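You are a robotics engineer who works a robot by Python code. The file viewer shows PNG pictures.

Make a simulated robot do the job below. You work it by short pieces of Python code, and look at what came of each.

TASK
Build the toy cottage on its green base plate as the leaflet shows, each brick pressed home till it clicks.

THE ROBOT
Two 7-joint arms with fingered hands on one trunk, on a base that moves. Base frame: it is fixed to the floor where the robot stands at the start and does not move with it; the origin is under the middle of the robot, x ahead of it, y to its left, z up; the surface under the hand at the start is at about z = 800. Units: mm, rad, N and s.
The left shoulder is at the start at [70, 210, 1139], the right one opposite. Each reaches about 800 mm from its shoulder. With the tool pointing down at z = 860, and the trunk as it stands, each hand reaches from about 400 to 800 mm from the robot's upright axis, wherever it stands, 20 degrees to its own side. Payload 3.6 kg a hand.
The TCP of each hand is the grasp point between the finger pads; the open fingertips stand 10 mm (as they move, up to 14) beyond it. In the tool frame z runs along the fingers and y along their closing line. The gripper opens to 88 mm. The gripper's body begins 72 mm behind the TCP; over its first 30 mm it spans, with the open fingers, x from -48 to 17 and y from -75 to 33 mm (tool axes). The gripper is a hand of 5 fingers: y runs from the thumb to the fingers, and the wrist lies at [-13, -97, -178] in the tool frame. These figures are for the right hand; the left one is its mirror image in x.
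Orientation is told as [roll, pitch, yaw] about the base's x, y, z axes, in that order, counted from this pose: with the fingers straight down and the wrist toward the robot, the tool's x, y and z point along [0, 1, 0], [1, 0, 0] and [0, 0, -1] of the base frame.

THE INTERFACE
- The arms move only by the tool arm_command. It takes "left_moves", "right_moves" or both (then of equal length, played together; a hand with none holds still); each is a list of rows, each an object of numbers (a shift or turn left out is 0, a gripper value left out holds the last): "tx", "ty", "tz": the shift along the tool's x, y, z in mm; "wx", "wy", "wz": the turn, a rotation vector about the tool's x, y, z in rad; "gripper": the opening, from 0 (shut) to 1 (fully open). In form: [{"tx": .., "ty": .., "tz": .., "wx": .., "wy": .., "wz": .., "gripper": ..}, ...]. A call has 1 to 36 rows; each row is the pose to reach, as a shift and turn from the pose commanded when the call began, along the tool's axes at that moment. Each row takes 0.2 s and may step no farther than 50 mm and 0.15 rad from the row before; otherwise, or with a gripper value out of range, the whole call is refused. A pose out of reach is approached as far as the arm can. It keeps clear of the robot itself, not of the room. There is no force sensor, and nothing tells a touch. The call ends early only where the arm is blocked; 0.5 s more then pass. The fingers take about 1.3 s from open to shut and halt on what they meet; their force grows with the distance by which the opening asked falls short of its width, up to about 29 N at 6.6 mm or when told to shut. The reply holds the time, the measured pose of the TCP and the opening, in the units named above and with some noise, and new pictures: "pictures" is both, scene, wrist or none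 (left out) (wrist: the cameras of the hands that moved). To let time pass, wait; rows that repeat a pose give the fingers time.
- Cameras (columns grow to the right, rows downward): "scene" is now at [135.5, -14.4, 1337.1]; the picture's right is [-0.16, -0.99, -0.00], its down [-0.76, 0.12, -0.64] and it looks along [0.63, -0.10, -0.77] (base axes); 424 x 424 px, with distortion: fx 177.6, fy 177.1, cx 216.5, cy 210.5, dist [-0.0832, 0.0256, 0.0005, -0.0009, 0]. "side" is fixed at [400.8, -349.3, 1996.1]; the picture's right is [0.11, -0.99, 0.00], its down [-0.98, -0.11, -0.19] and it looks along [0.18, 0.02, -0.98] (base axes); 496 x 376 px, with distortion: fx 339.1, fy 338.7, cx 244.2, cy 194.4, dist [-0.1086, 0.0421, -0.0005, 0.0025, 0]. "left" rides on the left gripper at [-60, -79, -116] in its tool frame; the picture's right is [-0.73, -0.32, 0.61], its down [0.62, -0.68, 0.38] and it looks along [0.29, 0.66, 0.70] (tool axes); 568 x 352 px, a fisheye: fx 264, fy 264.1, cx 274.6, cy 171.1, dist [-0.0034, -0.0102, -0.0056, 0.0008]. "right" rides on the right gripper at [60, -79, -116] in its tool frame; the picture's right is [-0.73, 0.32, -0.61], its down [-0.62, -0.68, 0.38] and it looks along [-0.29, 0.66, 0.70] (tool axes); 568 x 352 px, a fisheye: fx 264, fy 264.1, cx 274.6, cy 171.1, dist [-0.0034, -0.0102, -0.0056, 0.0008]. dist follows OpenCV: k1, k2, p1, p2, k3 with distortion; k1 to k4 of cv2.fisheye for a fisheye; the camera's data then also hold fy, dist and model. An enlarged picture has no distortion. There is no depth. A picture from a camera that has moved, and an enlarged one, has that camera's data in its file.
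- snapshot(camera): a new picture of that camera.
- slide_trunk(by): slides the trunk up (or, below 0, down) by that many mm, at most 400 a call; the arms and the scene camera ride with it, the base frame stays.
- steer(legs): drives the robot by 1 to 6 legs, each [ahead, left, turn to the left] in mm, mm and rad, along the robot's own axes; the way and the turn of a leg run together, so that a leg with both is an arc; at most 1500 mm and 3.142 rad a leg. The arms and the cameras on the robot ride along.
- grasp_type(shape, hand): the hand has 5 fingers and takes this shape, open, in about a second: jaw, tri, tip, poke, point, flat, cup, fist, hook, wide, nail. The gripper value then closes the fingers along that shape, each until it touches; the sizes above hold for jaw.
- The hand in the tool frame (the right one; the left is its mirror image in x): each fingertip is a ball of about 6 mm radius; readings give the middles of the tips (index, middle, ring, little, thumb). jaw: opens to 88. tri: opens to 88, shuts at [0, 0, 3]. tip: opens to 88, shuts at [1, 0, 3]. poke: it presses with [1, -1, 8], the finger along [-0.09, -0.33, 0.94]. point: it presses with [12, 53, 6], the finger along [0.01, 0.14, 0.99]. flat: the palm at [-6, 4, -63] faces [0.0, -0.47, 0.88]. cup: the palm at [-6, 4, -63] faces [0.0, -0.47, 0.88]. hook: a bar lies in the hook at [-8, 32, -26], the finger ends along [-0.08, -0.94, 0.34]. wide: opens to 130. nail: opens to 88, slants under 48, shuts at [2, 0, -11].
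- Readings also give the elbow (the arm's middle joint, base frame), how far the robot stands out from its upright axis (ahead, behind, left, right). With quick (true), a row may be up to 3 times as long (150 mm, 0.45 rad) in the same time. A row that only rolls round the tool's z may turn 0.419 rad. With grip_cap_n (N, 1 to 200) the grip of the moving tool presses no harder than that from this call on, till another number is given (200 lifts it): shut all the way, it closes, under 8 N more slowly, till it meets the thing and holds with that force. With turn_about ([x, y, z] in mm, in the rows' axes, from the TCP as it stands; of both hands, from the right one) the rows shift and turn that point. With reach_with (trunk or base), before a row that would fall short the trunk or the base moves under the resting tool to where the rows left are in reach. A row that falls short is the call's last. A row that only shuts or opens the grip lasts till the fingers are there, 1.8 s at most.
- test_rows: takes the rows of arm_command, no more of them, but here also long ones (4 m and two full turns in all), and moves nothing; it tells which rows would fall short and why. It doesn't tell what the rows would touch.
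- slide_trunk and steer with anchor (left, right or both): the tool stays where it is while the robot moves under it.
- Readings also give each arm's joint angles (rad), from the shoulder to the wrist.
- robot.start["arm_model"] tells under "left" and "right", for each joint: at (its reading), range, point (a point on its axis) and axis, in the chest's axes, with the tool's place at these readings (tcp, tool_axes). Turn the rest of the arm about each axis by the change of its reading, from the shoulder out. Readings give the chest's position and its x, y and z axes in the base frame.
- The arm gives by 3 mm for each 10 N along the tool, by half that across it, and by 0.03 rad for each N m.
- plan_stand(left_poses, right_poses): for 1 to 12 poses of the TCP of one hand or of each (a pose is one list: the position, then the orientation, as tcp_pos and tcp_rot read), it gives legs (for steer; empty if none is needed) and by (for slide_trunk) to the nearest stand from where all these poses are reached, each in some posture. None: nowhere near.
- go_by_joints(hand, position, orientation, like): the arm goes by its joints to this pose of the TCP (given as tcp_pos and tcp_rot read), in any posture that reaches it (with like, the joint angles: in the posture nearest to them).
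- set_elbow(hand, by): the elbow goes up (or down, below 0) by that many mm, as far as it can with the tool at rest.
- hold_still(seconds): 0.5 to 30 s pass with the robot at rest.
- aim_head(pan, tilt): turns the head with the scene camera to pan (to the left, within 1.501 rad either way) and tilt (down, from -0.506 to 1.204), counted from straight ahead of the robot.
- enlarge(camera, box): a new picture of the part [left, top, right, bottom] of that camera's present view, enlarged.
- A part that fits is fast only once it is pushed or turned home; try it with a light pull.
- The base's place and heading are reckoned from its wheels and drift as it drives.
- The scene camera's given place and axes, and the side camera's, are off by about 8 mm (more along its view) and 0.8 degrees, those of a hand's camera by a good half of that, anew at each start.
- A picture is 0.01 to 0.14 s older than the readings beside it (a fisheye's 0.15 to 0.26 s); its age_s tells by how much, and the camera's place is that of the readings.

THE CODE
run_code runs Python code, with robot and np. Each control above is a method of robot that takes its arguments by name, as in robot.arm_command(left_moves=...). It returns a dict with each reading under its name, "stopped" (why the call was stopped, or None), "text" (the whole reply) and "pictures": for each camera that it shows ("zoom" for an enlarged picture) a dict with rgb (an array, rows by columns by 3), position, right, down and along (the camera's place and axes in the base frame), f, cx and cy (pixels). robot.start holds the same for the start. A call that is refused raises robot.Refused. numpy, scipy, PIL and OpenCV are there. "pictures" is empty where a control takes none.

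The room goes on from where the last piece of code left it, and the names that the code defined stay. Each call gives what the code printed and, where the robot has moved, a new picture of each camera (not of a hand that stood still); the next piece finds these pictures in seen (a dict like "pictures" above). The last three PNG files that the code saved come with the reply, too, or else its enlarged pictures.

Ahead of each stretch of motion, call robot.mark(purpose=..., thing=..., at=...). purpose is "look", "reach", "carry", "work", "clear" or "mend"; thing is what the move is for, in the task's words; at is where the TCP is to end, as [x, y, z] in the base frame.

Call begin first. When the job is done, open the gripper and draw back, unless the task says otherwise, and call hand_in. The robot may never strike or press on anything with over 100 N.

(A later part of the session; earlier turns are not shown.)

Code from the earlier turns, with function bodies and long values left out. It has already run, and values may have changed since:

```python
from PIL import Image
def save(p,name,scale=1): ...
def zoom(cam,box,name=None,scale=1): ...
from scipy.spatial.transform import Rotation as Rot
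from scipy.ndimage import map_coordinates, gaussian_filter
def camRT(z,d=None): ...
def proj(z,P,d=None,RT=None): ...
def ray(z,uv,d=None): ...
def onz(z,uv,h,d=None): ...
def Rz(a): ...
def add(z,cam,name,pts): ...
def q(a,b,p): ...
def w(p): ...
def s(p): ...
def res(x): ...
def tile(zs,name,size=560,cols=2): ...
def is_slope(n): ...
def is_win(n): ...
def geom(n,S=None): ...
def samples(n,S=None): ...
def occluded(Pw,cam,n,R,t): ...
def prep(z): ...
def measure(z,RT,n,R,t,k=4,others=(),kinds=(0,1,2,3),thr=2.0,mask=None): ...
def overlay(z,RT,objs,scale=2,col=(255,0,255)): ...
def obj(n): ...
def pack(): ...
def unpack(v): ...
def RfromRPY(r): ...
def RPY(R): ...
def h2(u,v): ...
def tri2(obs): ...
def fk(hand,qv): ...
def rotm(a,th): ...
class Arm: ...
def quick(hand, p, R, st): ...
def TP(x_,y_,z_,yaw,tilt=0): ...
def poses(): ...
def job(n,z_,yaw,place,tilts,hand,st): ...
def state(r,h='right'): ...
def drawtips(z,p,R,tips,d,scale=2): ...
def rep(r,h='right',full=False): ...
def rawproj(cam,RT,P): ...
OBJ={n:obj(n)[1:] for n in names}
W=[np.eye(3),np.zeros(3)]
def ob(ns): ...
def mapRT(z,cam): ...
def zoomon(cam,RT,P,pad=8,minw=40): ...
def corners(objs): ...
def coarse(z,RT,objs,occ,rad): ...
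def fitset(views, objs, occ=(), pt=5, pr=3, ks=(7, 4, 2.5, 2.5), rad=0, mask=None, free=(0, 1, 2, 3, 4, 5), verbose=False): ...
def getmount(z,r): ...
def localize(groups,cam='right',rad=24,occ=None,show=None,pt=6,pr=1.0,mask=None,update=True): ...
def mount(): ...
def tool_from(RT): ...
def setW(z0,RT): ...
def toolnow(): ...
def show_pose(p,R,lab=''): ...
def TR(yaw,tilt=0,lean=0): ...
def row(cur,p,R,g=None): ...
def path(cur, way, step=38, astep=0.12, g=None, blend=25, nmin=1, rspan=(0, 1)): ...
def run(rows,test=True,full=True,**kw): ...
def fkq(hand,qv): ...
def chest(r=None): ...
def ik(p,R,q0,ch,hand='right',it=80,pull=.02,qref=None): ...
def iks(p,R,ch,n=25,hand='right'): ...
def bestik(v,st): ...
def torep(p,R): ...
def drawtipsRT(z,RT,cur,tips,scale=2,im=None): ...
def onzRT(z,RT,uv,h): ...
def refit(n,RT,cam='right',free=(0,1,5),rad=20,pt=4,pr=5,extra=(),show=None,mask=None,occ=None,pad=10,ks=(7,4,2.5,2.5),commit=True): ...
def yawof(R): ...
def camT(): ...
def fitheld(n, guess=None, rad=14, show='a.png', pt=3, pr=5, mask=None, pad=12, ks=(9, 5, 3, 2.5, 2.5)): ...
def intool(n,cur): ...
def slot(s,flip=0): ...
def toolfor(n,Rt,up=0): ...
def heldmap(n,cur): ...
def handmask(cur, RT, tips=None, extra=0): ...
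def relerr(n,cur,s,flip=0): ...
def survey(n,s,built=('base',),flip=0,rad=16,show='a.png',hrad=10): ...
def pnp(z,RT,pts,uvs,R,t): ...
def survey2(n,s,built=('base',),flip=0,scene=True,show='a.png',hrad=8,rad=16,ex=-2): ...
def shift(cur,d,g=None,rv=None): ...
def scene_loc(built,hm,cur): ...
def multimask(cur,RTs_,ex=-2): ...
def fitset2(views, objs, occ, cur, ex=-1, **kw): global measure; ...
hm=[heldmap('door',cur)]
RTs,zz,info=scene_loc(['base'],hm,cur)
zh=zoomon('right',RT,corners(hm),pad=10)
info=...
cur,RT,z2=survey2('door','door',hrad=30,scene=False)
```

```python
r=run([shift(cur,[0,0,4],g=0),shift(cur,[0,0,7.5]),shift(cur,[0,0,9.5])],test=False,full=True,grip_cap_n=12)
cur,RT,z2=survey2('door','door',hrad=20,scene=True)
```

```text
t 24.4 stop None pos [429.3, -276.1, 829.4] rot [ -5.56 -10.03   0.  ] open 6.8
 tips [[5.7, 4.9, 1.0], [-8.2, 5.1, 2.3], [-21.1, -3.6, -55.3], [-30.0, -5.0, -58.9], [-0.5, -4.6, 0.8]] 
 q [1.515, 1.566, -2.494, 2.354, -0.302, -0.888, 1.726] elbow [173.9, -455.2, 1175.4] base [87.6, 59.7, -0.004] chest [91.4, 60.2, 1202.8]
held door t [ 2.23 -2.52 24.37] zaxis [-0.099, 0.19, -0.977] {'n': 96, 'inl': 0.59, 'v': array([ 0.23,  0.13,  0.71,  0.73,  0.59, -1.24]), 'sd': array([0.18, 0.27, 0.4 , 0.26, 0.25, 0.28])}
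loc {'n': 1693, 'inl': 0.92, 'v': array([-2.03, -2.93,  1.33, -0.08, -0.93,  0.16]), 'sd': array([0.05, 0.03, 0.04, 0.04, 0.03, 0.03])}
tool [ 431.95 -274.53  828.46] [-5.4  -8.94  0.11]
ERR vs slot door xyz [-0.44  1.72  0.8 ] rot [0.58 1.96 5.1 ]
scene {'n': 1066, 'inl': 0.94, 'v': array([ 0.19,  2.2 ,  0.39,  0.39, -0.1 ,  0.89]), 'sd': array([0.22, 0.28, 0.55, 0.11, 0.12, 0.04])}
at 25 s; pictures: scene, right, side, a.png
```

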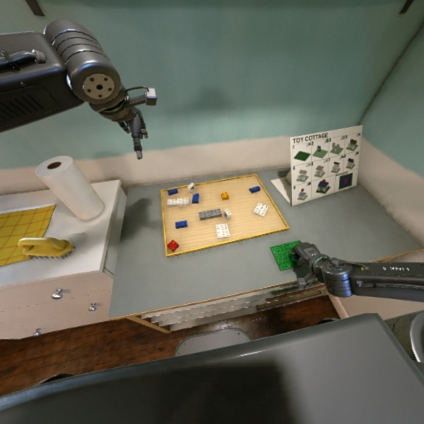

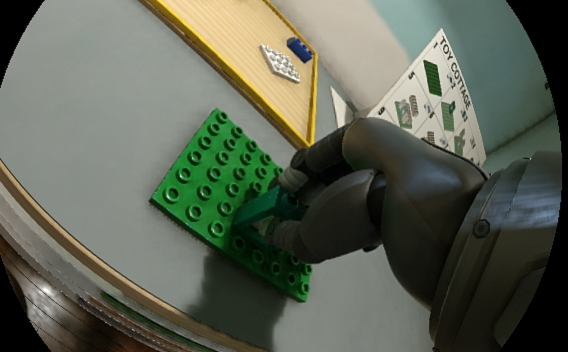

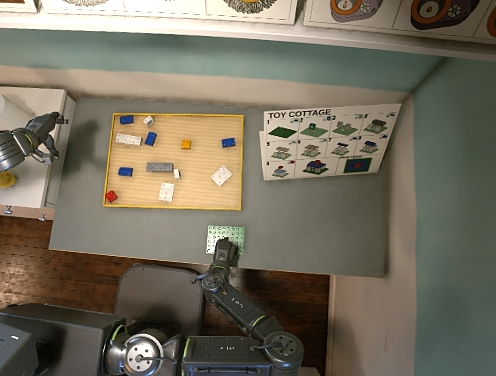

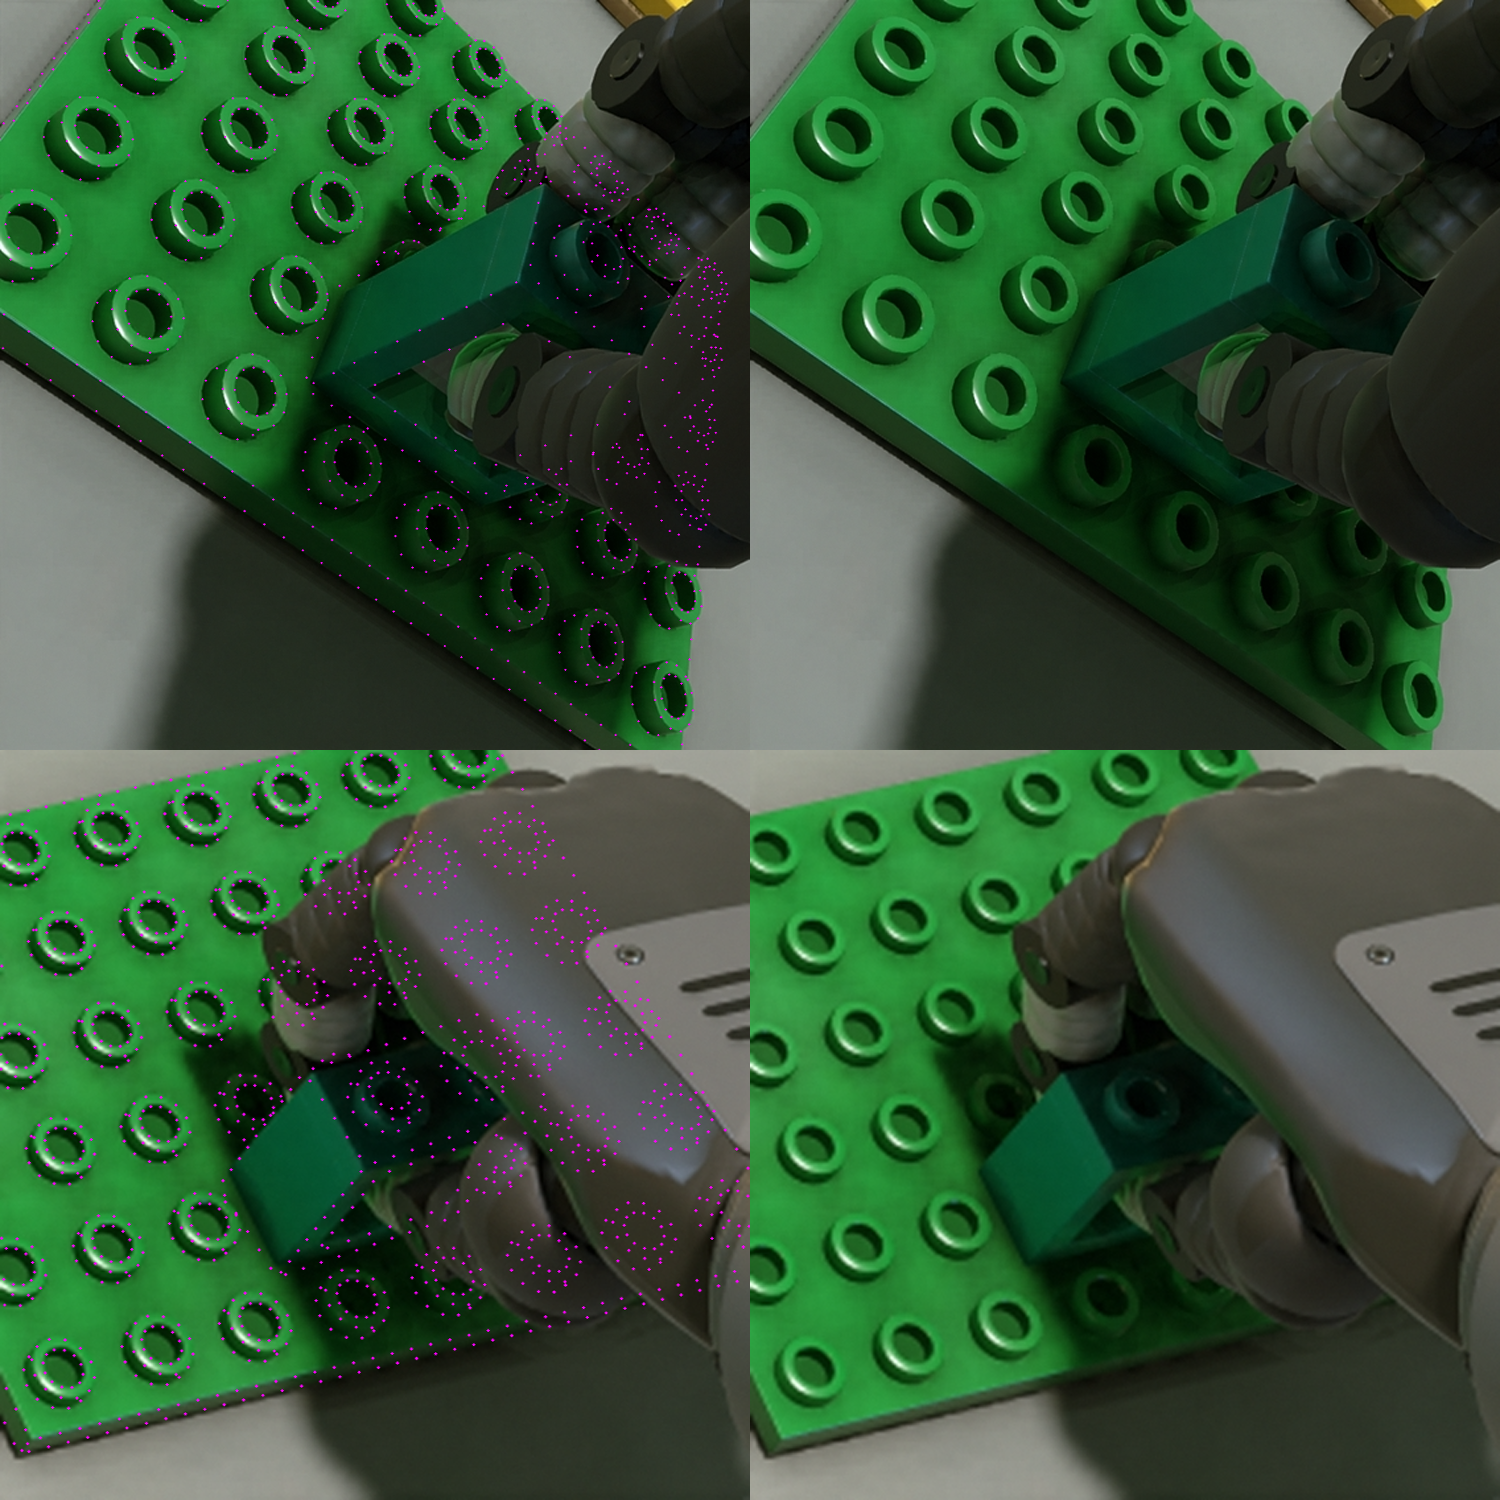

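```python
robot.mark(purpose='clear',thing='teal door brick',at=[430,-276,885])
W[0]=np.eye(3); 
rows=[shift(cur,[0,0,-2.8]),shift(cur,[0,0,-2.8],g=40/88),shift(cur,[0,0,-2],g=40/88),shift(cur,[0,0,8]),shift(cur,[0,0,25],rv=[1.5,3,0]),shift(cur,[3,0,45],rv=[4,7,1]),shift(cur,[6,0,55],rv=[5.5,10,2])]
r=run(rows,test=False,grip_cap_n=200)
OBJ['door']=slot('door')
z0=robot.snapshot(camera='right')['pictures']['right']
W[0]=np.eye(3); W[1]=np.array([1.5,1.5,0.])
RT,zs,z0=localize([['base']],rad=24); setW(z0,RT); cur=tool_from(RT); show_pose(*cur)
z,new=refit('door',RT,free=range(6),pt=1.5,pr=3,show='a.png',commit=False,mask=handmask(cur,RT))
def seat(n,s,new,flip=0):
    Rs,ts=slot(s,flip); Rb=OBJ['base'][0]; print('SEAT',n,'xyz',Rb.T@(new[1]-ts),'rot',np.degrees(Rb.T@Rot.from_matrix(new[0]@Rs.T).as_rotvec()))
seat('door','door',new)
```

```text
t 27.6 stop None pos [435.2, -276.4, 885.7] rot [-0.34 -0.17  1.89] open 40.4
 tips [[6.5, 25.4, 2.9], [-7.2, 25.8, 2.5], [-20.8, -6.8, -45.4], [-30.4, -7.3, -52.6], [0.4, -27.2, 1.5]] 
 q [1.393, 1.731, -2.018, 2.421, 0.445, -0.761, 1.14] elbow [134.8, -456.3, 1196.7] base [87.6, 59.6, -0.004] chest [92.1, 59.9, 1203.0]
loc {'n': 1284, 'inl': 0.52, 'v': array([ 6.55,  0.44,  2.61, -0.22, -1.48,  1.13]), 'sd': array([0.1 , 0.05, 0.16, 0.12, 0.14, 0.06])}
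 [ 432.02 -275.1   886.06] [-0.    1.47  0.56]
door [ 437.45 -278.38  803.13] [-0.86  0.11  6.01] {'n': 137, 'inl': 0.87, 'v': array([ 3.68, -1.79,  0.03, -0.87,  0.05,  3.45]), 'sd': array([0.13, 0.11, 0.28, 0.14, 0.11, 0.15])}
SEAT door xyz [ 3.57 -2.24  0.03] rot [-0.87  0.09  3.45]
at 28 s; pictures: scene, right, side, a.png
```

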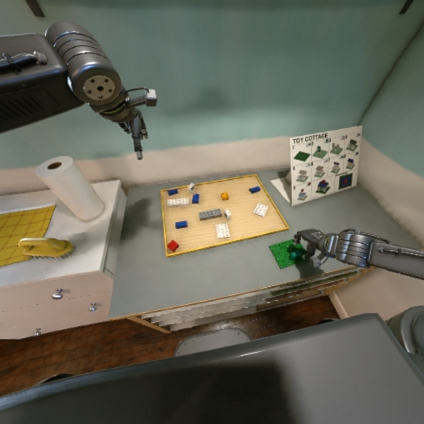

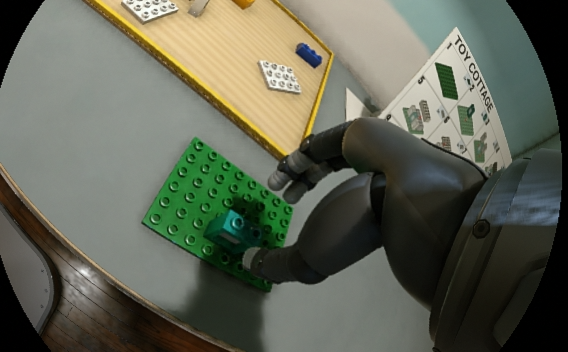

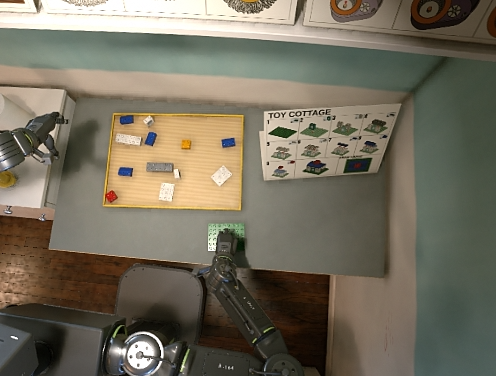

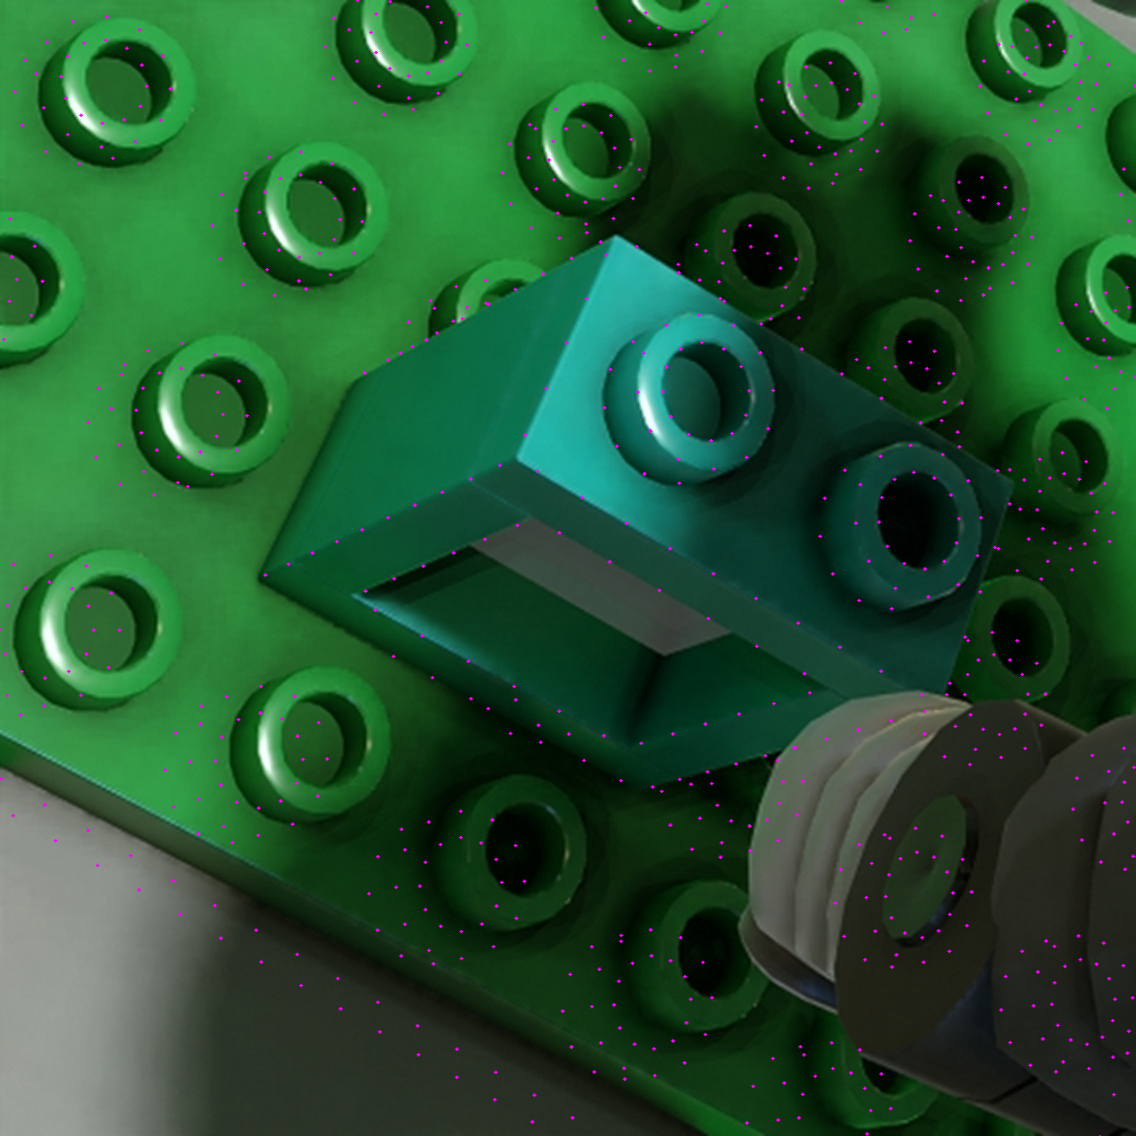

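```python
def planar_search(views,objs,occ=(),rxy=10,ryaw=8,sxy=1.0,syaw=1.0,mask=None):
    c0=np.mean([t for n,R,t in objs],0); data=[]
    for z,RT in views:
        g=prep(z); gs=np.stack([gaussian_filter(g[...,i],1.6) for i in range(3)],-1); gy,gx=np.gradient(gs,axis=(0,1)); PP=[];NN=[]
        for n,R,t in objs:
            P,T,K=samples(n); Pw=P@R.T+t; ok=np.ones(len(P),bool)
            for m,R2,t2 in list(objs)+list(occ):
                if np.linalg.norm(t2-t)<160: ok&=~occluded(Pw,RT[1],m,R2,t2)
            uv=proj(z,Pw,RT=RT)
            if mask is not None: ok&=mask(uv,Pw)
            tv=proj(z,Pw+.1*T@R.T,RT=RT)-uv; tv/=np.linalg.norm(tv,axis=1)[:,None]+1e-12; PP.append(Pw[ok]);NN.append(np.stack([-tv[:,1],tv[:,0]],1)[ok])
        PP=np.vstack(PP);NN=np.vstack(NN)
        if len(PP)>700: i=np.random.RandomState(0).choice(len(PP),700,replace=False); PP=PP[i];NN=NN[i]
        data.append((z,RT,gx,gy,PP,NN))
    best=(-1,)
    for a in np.arange(-ryaw,ryaw+.01,syaw):
        dR=Rz(np.radians(a))
        for dx in np.arange(-rxy,rxy+.01,sxy):
            for dy in np.arange(-rxy,rxy+.01,sxy):
                s_=0; dt=c0+[dx,dy,0]-dR@c0
                for z,RT,gx,gy,PP,NN in data:
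                    uv=proj(z,PP@dR.T+dt,RT=RT); u=np.clip((uv[:,0]+.5).astype(int),0,gx.shape[1]-1); v=np.clip((uv[:,1]+.5).astype(int),0,gx.shape[0]-1)
                    s_+=np.minimum(np.linalg.norm(gx[v,u]*NN[:,:1]+gy[v,u]*NN[:,1:],axis=1),6).sum()
                if s_>best[0]: best=(s_,dR,dt,(dx,dy,a))
    return best[1:]
def moveobjs(ns,dR,dt):
    for n in ns: OBJ[n]=(dR@OBJ[n][0],dR@OBJ[n][1]+dt)
BUILT=['base','door']
W[0]=np.eye(3); W[1]=np.array([1.5,1.5,0.])
RT,zs,z0=localize([['plB','s4'],['plA','win1']],rad=24,pr=.3); setW(z0,RT); cur=tool_from(RT); show_pose(*cur)
zb_=zoomon('right',RT,corners(ob(['base'])),pad=14)
dR,dt,v=planar_search([(zb_,RT)],ob(BUILT),mask=handmask(cur,RT)); print(v); moveobjs(BUILT,dR,dt)
dR,dt,info=fitset([(zb_,RT)],ob(['base']),ob(['door']),3,2,mask=handmask(cur,RT)); print(info)
dR,dt,info=fitset([(zb_,RT)],ob(['base']),ob(['door']),3,2,mask=handmask(cur,RT),free=(0,1,5)); print(info); moveobjs(BUILT,dR,dt)
print(OBJ['base'][1],yawof(OBJ['base'][0]))
RT,zs,z0=localize([['base']],rad=0,mask=handmask(cur,RT)); setW(z0,RT); cur=tool_from(RT); show_pose(*cur)
z,new=refit('door',RT,free=range(6),pt=1.5,pr=3,show='a.png',commit=False,mask=handmask(cur,RT)); seat('door','door',new)
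```

```text
loc {'n': 1249, 'inl': 0.97, 'v': array([-0.16,  0.3 , -0.07,  0.12,  0.29, -0.13]), 'sd': array([0.06, 0.02, 0.04, 0.02, 0.02, 0.02])}
 [ 436.41 -275.56  887.  ] [-0.38 -0.29  1.82]
(np.float64(10.0), np.float64(-2.0), np.float64(5.0))
{'n': 1299, 'inl': 0.91, 'v': array([ 0.71, -0.08,  0.05,  0.06,  0.04, -0.49]), 'sd': array([0.07, 0.04, 0.13, 0.08, 0.1 , 0.03])}
{'n': 1299, 'inl': 0.91, 'v': array([ 0.74, -0.09,  0.  ,  0.  ,  0.  , -0.51]), 'sd': array([0.02, 0.02, 0.  , 0.  , 0.  , 0.03])}
[ 468.4  -276.28  797.39] 7.053942671609995
loc {'n': 1296, 'inl': 0.94, 'v': array([-0.02, -0.02,  0.1 ,  0.04,  0.05,  0.02]), 'sd': array([0.06, 0.03, 0.11, 0.07, 0.08, 0.03])}
 [ 436.35 -275.47  886.87] [-0.43 -0.34  1.8 ]
door [ 444.54 -279.26  804.05] [-1.48 -1.62  7.27] {'n': 148, 'inl': 0.83, 'v': array([-0.64,  0.39,  0.94, -1.27, -1.79,  0.19]), 'sd': array([0.13, 0.09, 0.26, 0.1 , 0.1 , 0.14])}
SEAT door xyz [-0.04 -0.03  0.95] rot [-1.48 -1.62  0.19]
at 28 s; pictures: a.png
```

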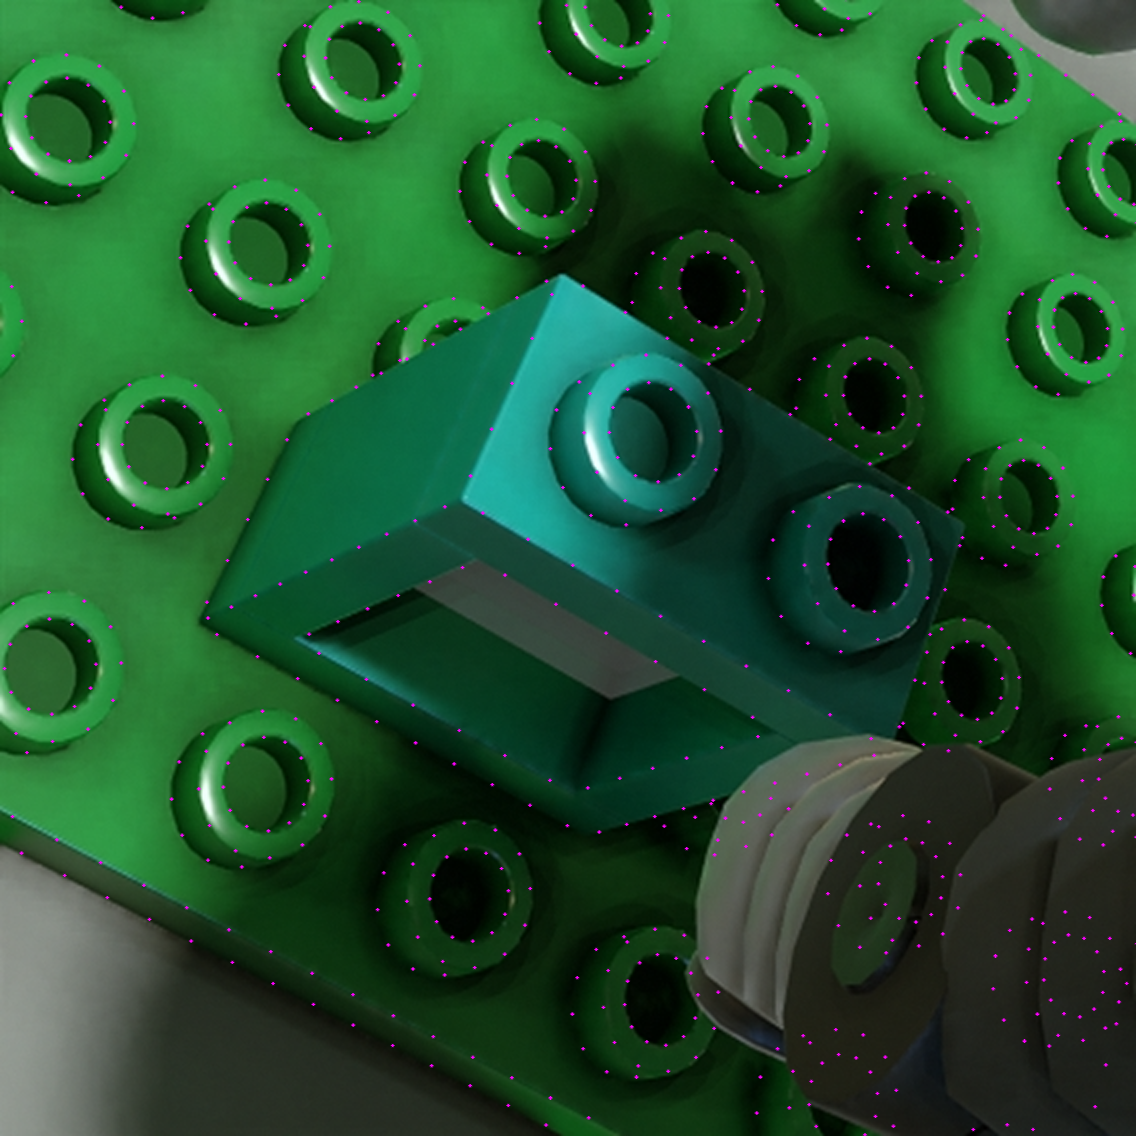

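```python
def check(n,s,cur,RT,flip=0,show='a.png',scene=True,commit=False):
    oth=[m for m in BUILT if m!=n]; me=[(n,)+tuple(OBJ[n])]
    zh=zoomon('right',RT,corners(me),pad=14); vs=[(zh,RT)]
    if scene:
        RTs,zz,info=scene_loc(oth,me,cur); vs.append((zz,RTs)); print(' scene',info['n'],info['inl'])
    dR,dt,info=fitset2(vs,me,ob(oth),cur,pt=2,pr=2.5,ks=(9,5,3,2.5,2.5)); new=(dR@me[0][1],dR@me[0][2]+dt); print(' ',info); seat(n,s,new,flip)
    if commit: OBJ[n]=new
    if show: tile([overlay(z,R_,ob(oth)+[(n,)+new]) for z,R_ in vs]+[z for z,_ in vs],show,750,cols=len(vs))
    return new
new=check('door','door',cur,RT)
```

```text
scene 2396 0.93
  {'n': 314, 'inl': 0.87, 'v': array([-0.62,  0.4 ,  0.92, -1.31, -1.78,  0.12]), 'sd': array([0.08, 0.07, 0.16, 0.1 , 0.09, 0.12])}
SEAT door xyz [-0.03 -0.04  0.94] rot [-1.52 -1.61  0.12]
at 28 s; pictures: a.png
```

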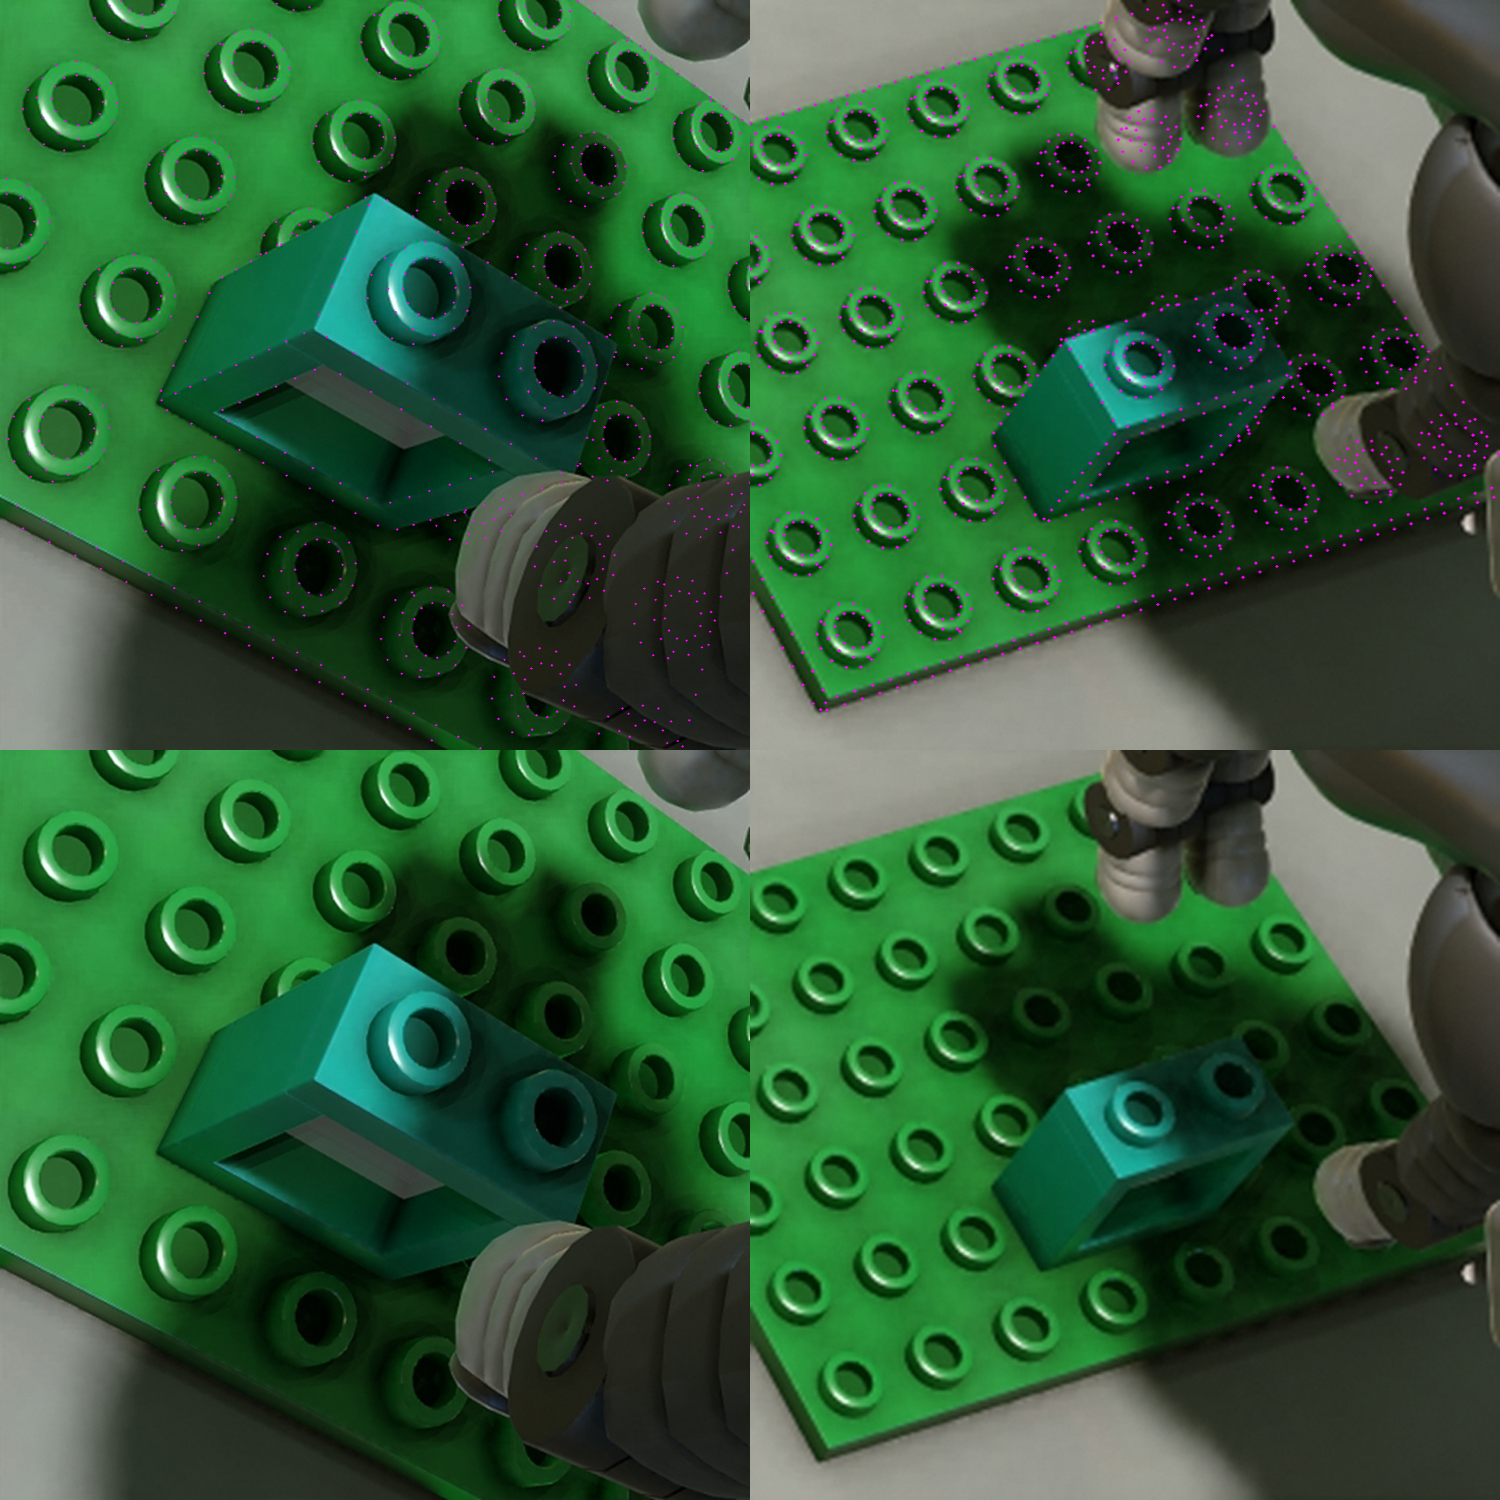

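```python
def presspose(s,local,H,up,yaw=0,tip=(0,6,0)):
    Rs,ts=slot(s); Rb=OBJ['base'][0]; R=TR(yawof(Rb)+yaw)
    return ts+Rb@np.array([local[0],local[1],H+up])-R@np.array(tip,float),R
tg=presspose('door',(0,0),38.4+4.1,16)
robot.mark(purpose='work',thing='teal door brick',at=(tg[0]-[0,0,6]).tolist())
rows=path(cur,[tg],step=8,g=(40/88,0,0,.6))
r=run(rows,test=False,grip_cap_n=12)
def locb(rad=16,ns=None,show=None,exclude=()):
    z0=robot.snapshot(camera='right')['pictures']['right']; RT=mapRT(z0,'right'); cur=tool_from(RT); ns=[n for n in (ns or BUILT) if n not in exclude]
    z=zoomon('right',RT,corners(ob(ns)),pad=6)
    dR,dt,info=fitset([(z,RT)],ob(ns),ob([n for n in BUILT if n not in ns]),5,1,rad=rad,mask=handmask(cur,RT)); print('loc',info)
    RT=(dR.T@RT[0],dR.T@(RT[1]-dt)); setW(z0,RT); cur=tool_from(RT); show_pose(*cur,'tool')
    if show: Image.fromarray(overlay(z,RT,ob(BUILT))).save(show)
    return cur,RT
cur,RT=locb(ns=['base'])
tips=np.array(r['right_fingertips'])[[0,1,4]]
print('tips rel. door top',(cur[0]+tips@cur[1].T-slot('door')[1]-[0,0,42.5])@OBJ['base'][0])
zt=zoomon('right',RT,cur[0]+np.array([[20,20,10],[-20,-20,-25],[20,-20,10],[-20,20,-25]]))
RTs,zz,info=scene_loc(['base'],ob(['door']),cur)
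tile([drawtipsRT(zt,RT,cur,tips),drawtipsRT(zz,RTs,cur,tips)],'a.png',800)
```

```text
t 29.2 stop None pos [435.6, -281.3, 861.7] rot [ 0.29 -0.11  6.99] open 3.2
 tips [[6.7, 4.8, 3.5], [-7.8, 5.0, 3.0], [-21.1, -4.5, -46.8], [-31.3, -7.2, -51.3], [0.1, -9.9, 2.1]] 
 q [1.351, 1.695, -2.051, 2.328, 0.408, -0.621, 1.096] elbow [140.4, -457.5, 1196.2] base [87.6, 59.6, -0.004] chest [92.0, 59.8, 1203.0]
loc {'n': 977, 'inl': 0.97, 'v': array([-0.52, -2.22, -0.84, -0.1 , -0.23, -0.13]), 'sd': array([0.06, 0.03, 0.09, 0.09, 0.08, 0.04])}
tool [ 438.96 -279.99  862.41] [ 0.29 -0.11  7.  ]
tips rel. door top [[ -0.86   6.64  13.35]
 [ -0.67  -7.86  13.78]
 [-15.57   0.05  14.69]]
at 29 s; pictures: scene, right, side, a.png
```

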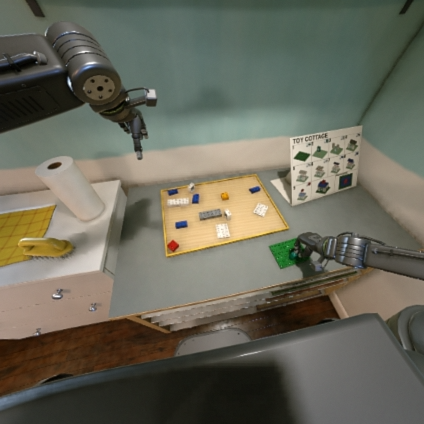

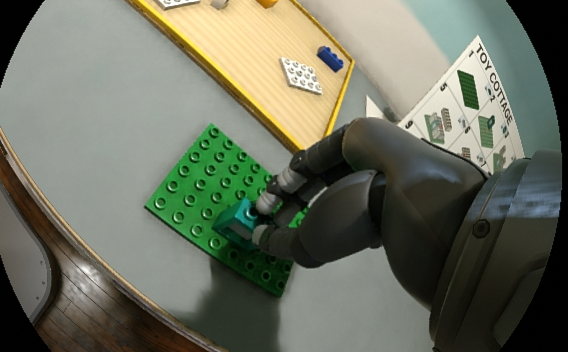

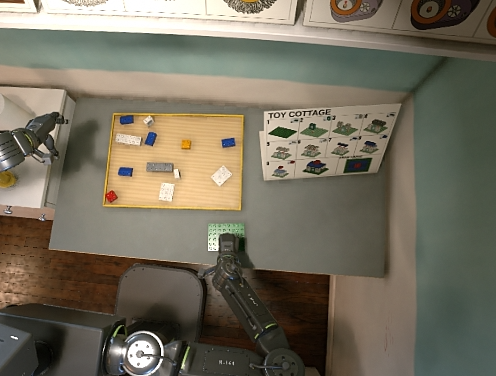

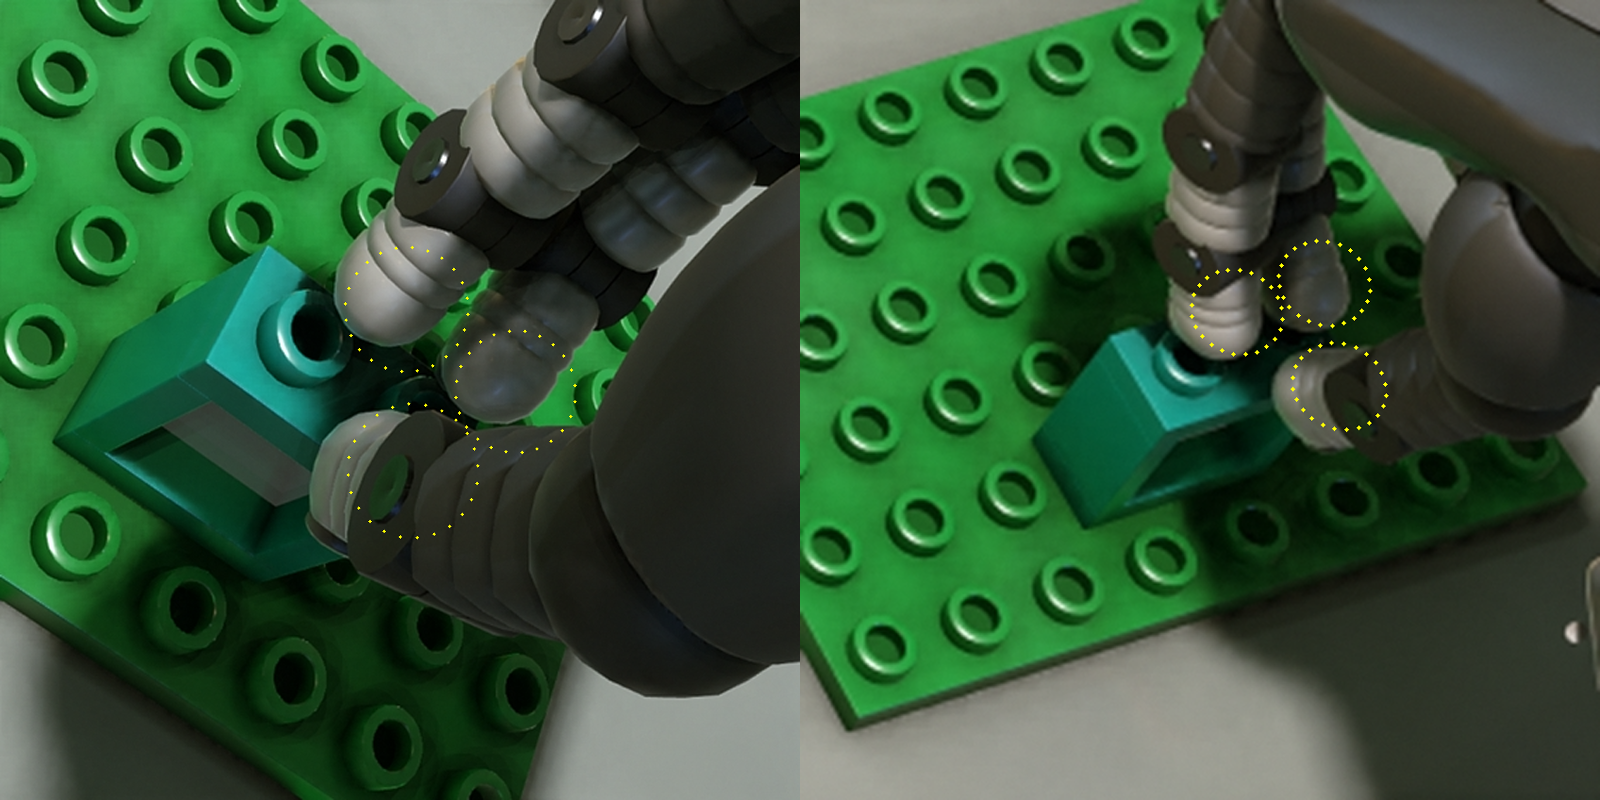

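```python
r=run([shift(cur,[0.1,-1.2,-d]) for d in(4,7.5,11,14.5,18)],test=False)
cur,RT=locb(ns=['base'])
tips=np.array(r['right_fingertips'])[[0,1,4]]
print('tips rel. door top',(cur[0]+tips@cur[1].T-slot('door')[1]-[0,0,42.5])@OBJ['base'][0])
new=check('door','door',cur,RT)
```

```text
t 30.9 stop None pos [440.5, -278.9, 857.3] rot [ 0.23 -0.92  7.1 ] open 0.0
 tips [[6.3, -1.9, 2.1], [-7.8, -0.5, 1.9], [-21.0, -5.4, -53.6], [-30.3, -6.0, -57.9], [-1.7, -4.0, 2.7]] 
 q [1.344, 1.672, -2.063, 2.307, 0.356, -0.602, 1.143] elbow [150.2, -457.1, 1191.4] base [87.7, 59.6, -0.004] chest [88.4, 63.8, 1203.4]
loc {'n': 1046, 'inl': 0.97, 'v': array([ 1.46,  0.28,  0.9 , -0.16,  0.04,  0.11]), 'sd': array([0.06, 0.03, 0.08, 0.08, 0.08, 0.04])}
tool [ 441.87 -277.49  858.16] [ 0.25 -0.87  7.2 ]
tips rel. door top [[-4.37  8.35 10.47]
 [-2.93 -5.74 10.63]
 [-6.44  0.35  9.8 ]]
 scene 2092 0.94
  {'n': 177, 'inl': 0.86, 'v': array([-1.14, -0.17,  0.54,  0.35, -3.79,  0.28]), 'sd': array([0.09, 0.06, 0.19, 0.12, 0.12, 0.14])}
SEAT door xyz [ 0.12 -0.07  0.58] rot [-0.12 -3.8   0.28]
at 31 s; pictures: scene, right, left, side, a.png
```

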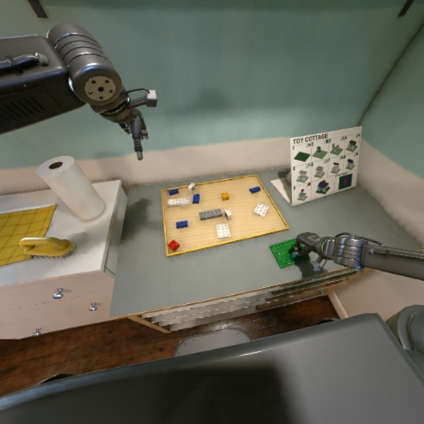

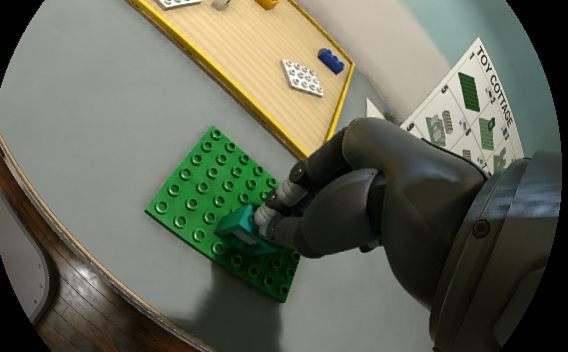

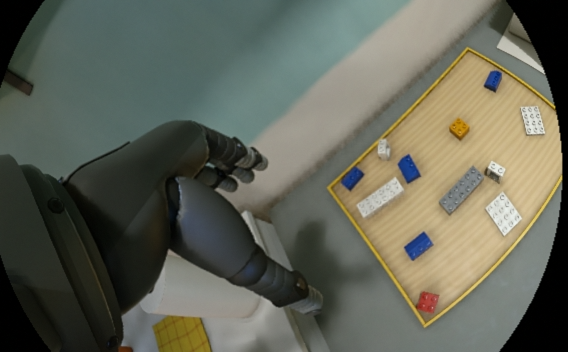

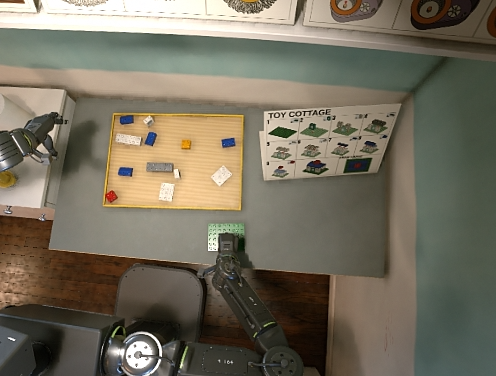

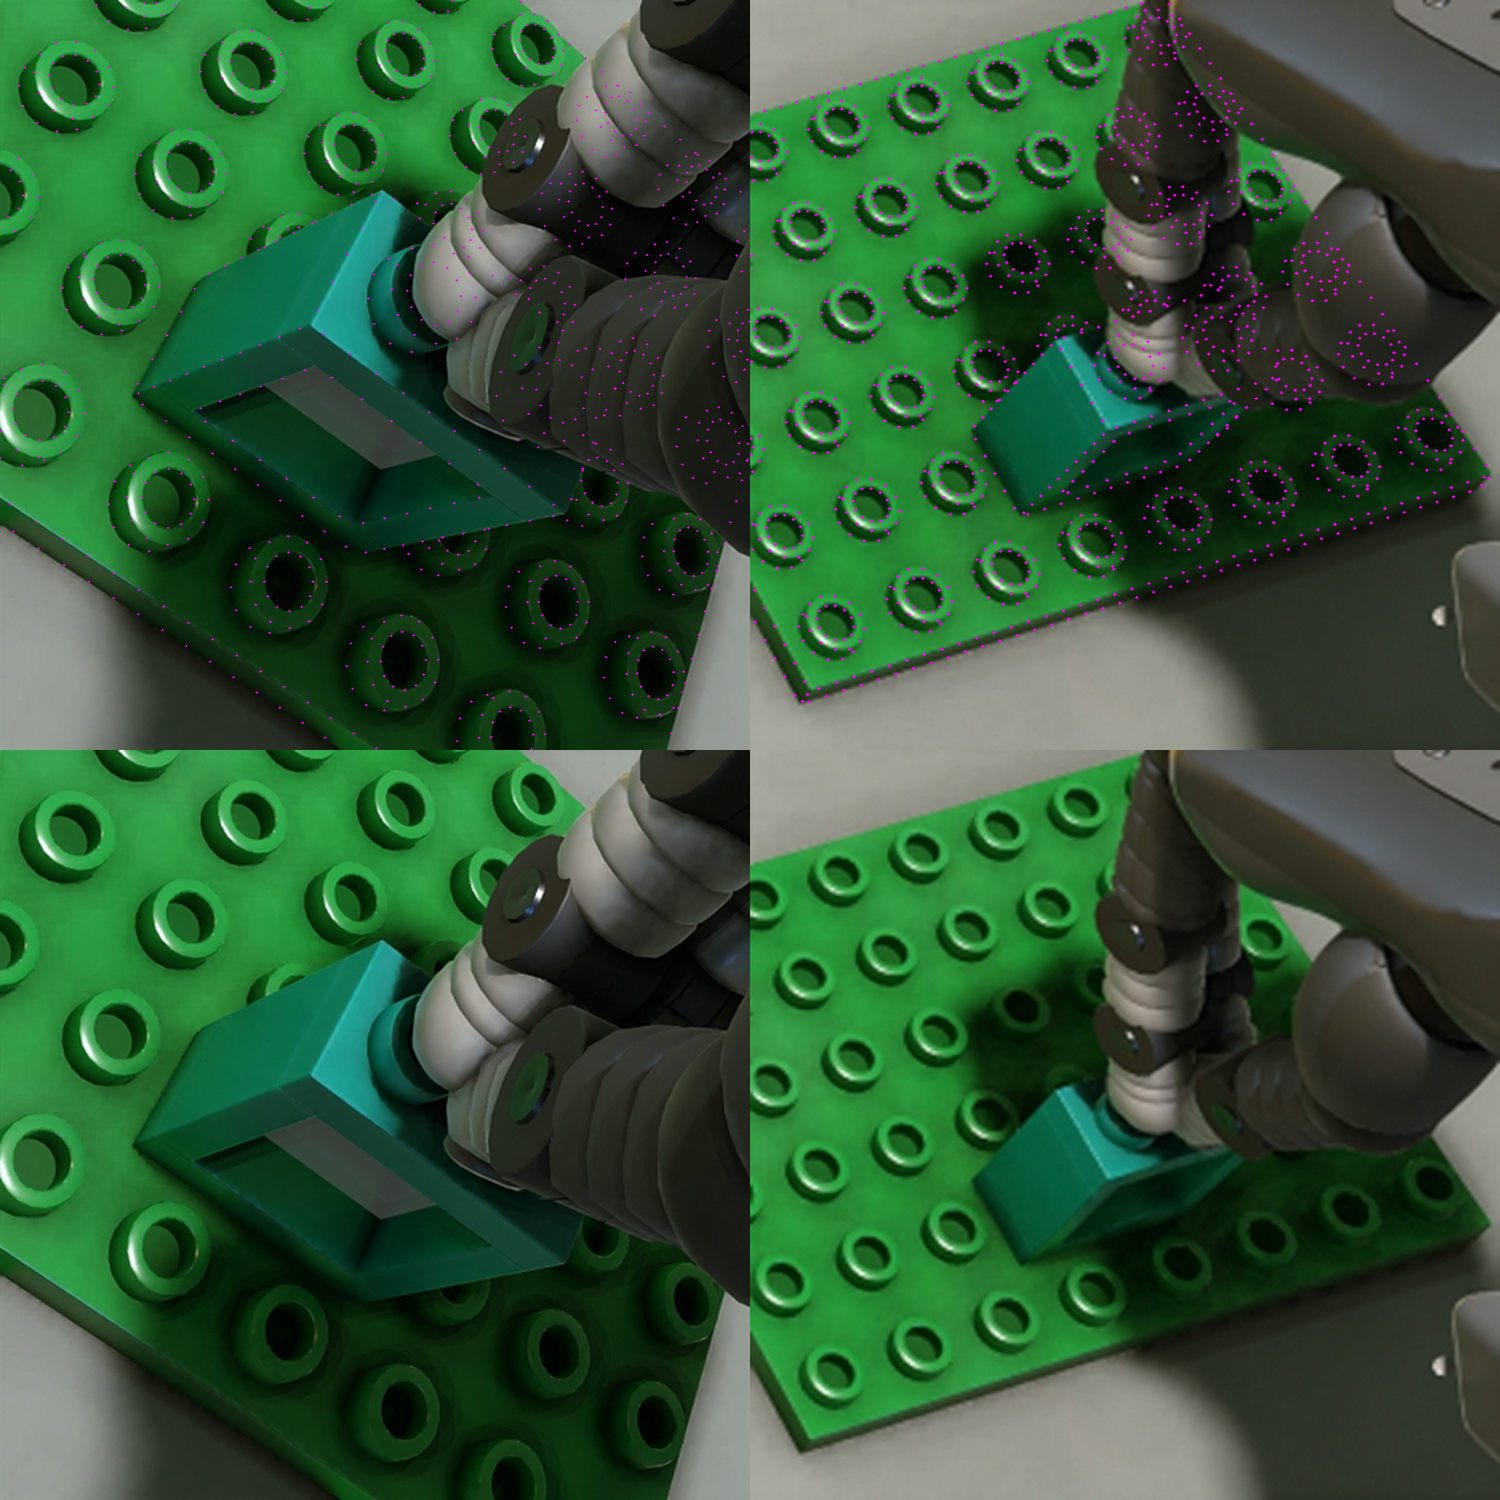

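```python
def pshift(cur,d,g=None): return shift(cur,OBJ['base'][0]@np.array(d,float),g)
r=run([pshift(cur,[2,0,1]),pshift(cur,[4,0,2])],test=False)
cur,RT=locb(ns=['base'])
tips=np.array(r['right_fingertips'])[[0,1,4]]
print('tips rel. door top',(cur[0]+tips@cur[1].T-slot('door')[1]-[0,0,42.5])@OBJ['base'][0])
new=check('door','door',cur,RT)
```

```text
t 31.7 stop None pos [443.3, -277.9, 857.5] rot [ 0.29 -0.69  7.16] open 0.0
 tips [[6.3, -1.9, 2.1], [-7.8, -0.5, 1.9], [-21.5, -4.1, -54.9], [-31.0, -5.2, -60.3], [-1.2, -5.2, 1.5]] 
 q [1.346, 1.662, -2.058, 2.3, 0.37, -0.607, 1.14] elbow [155.3, -458.8, 1188.7] base [87.6, 59.6, -0.004] chest [88.8, 63.4, 1203.1]
loc {'n': 1045, 'inl': 0.96, 'v': array([ 1.46,  1.88, -0.22,  0.17,  0.13, -0.12]), 'sd': array([0.06, 0.03, 0.08, 0.08, 0.08, 0.04])}
tool [ 443.49 -277.2   857.91] [ 0.25 -0.73  7.15]
tips rel. door top [[-2.71  8.45 10.22]
 [-1.29 -5.65 10.37]
 [-6.01  0.94 10.74]]
 scene 2109 0.93
  {'n': 149, 'inl': 0.68, 'v': array([ 0.07, -0.37, -0.89,  0.18, -1.48,  0.04]), 'sd': array([0.12, 0.08, 0.25, 0.16, 0.21, 0.18])}
SEAT door xyz [ 0.52 -0.38 -0.88] rot [-0.   -1.5   0.04]
at 32 s; pictures: scene, right, side, a.png
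```

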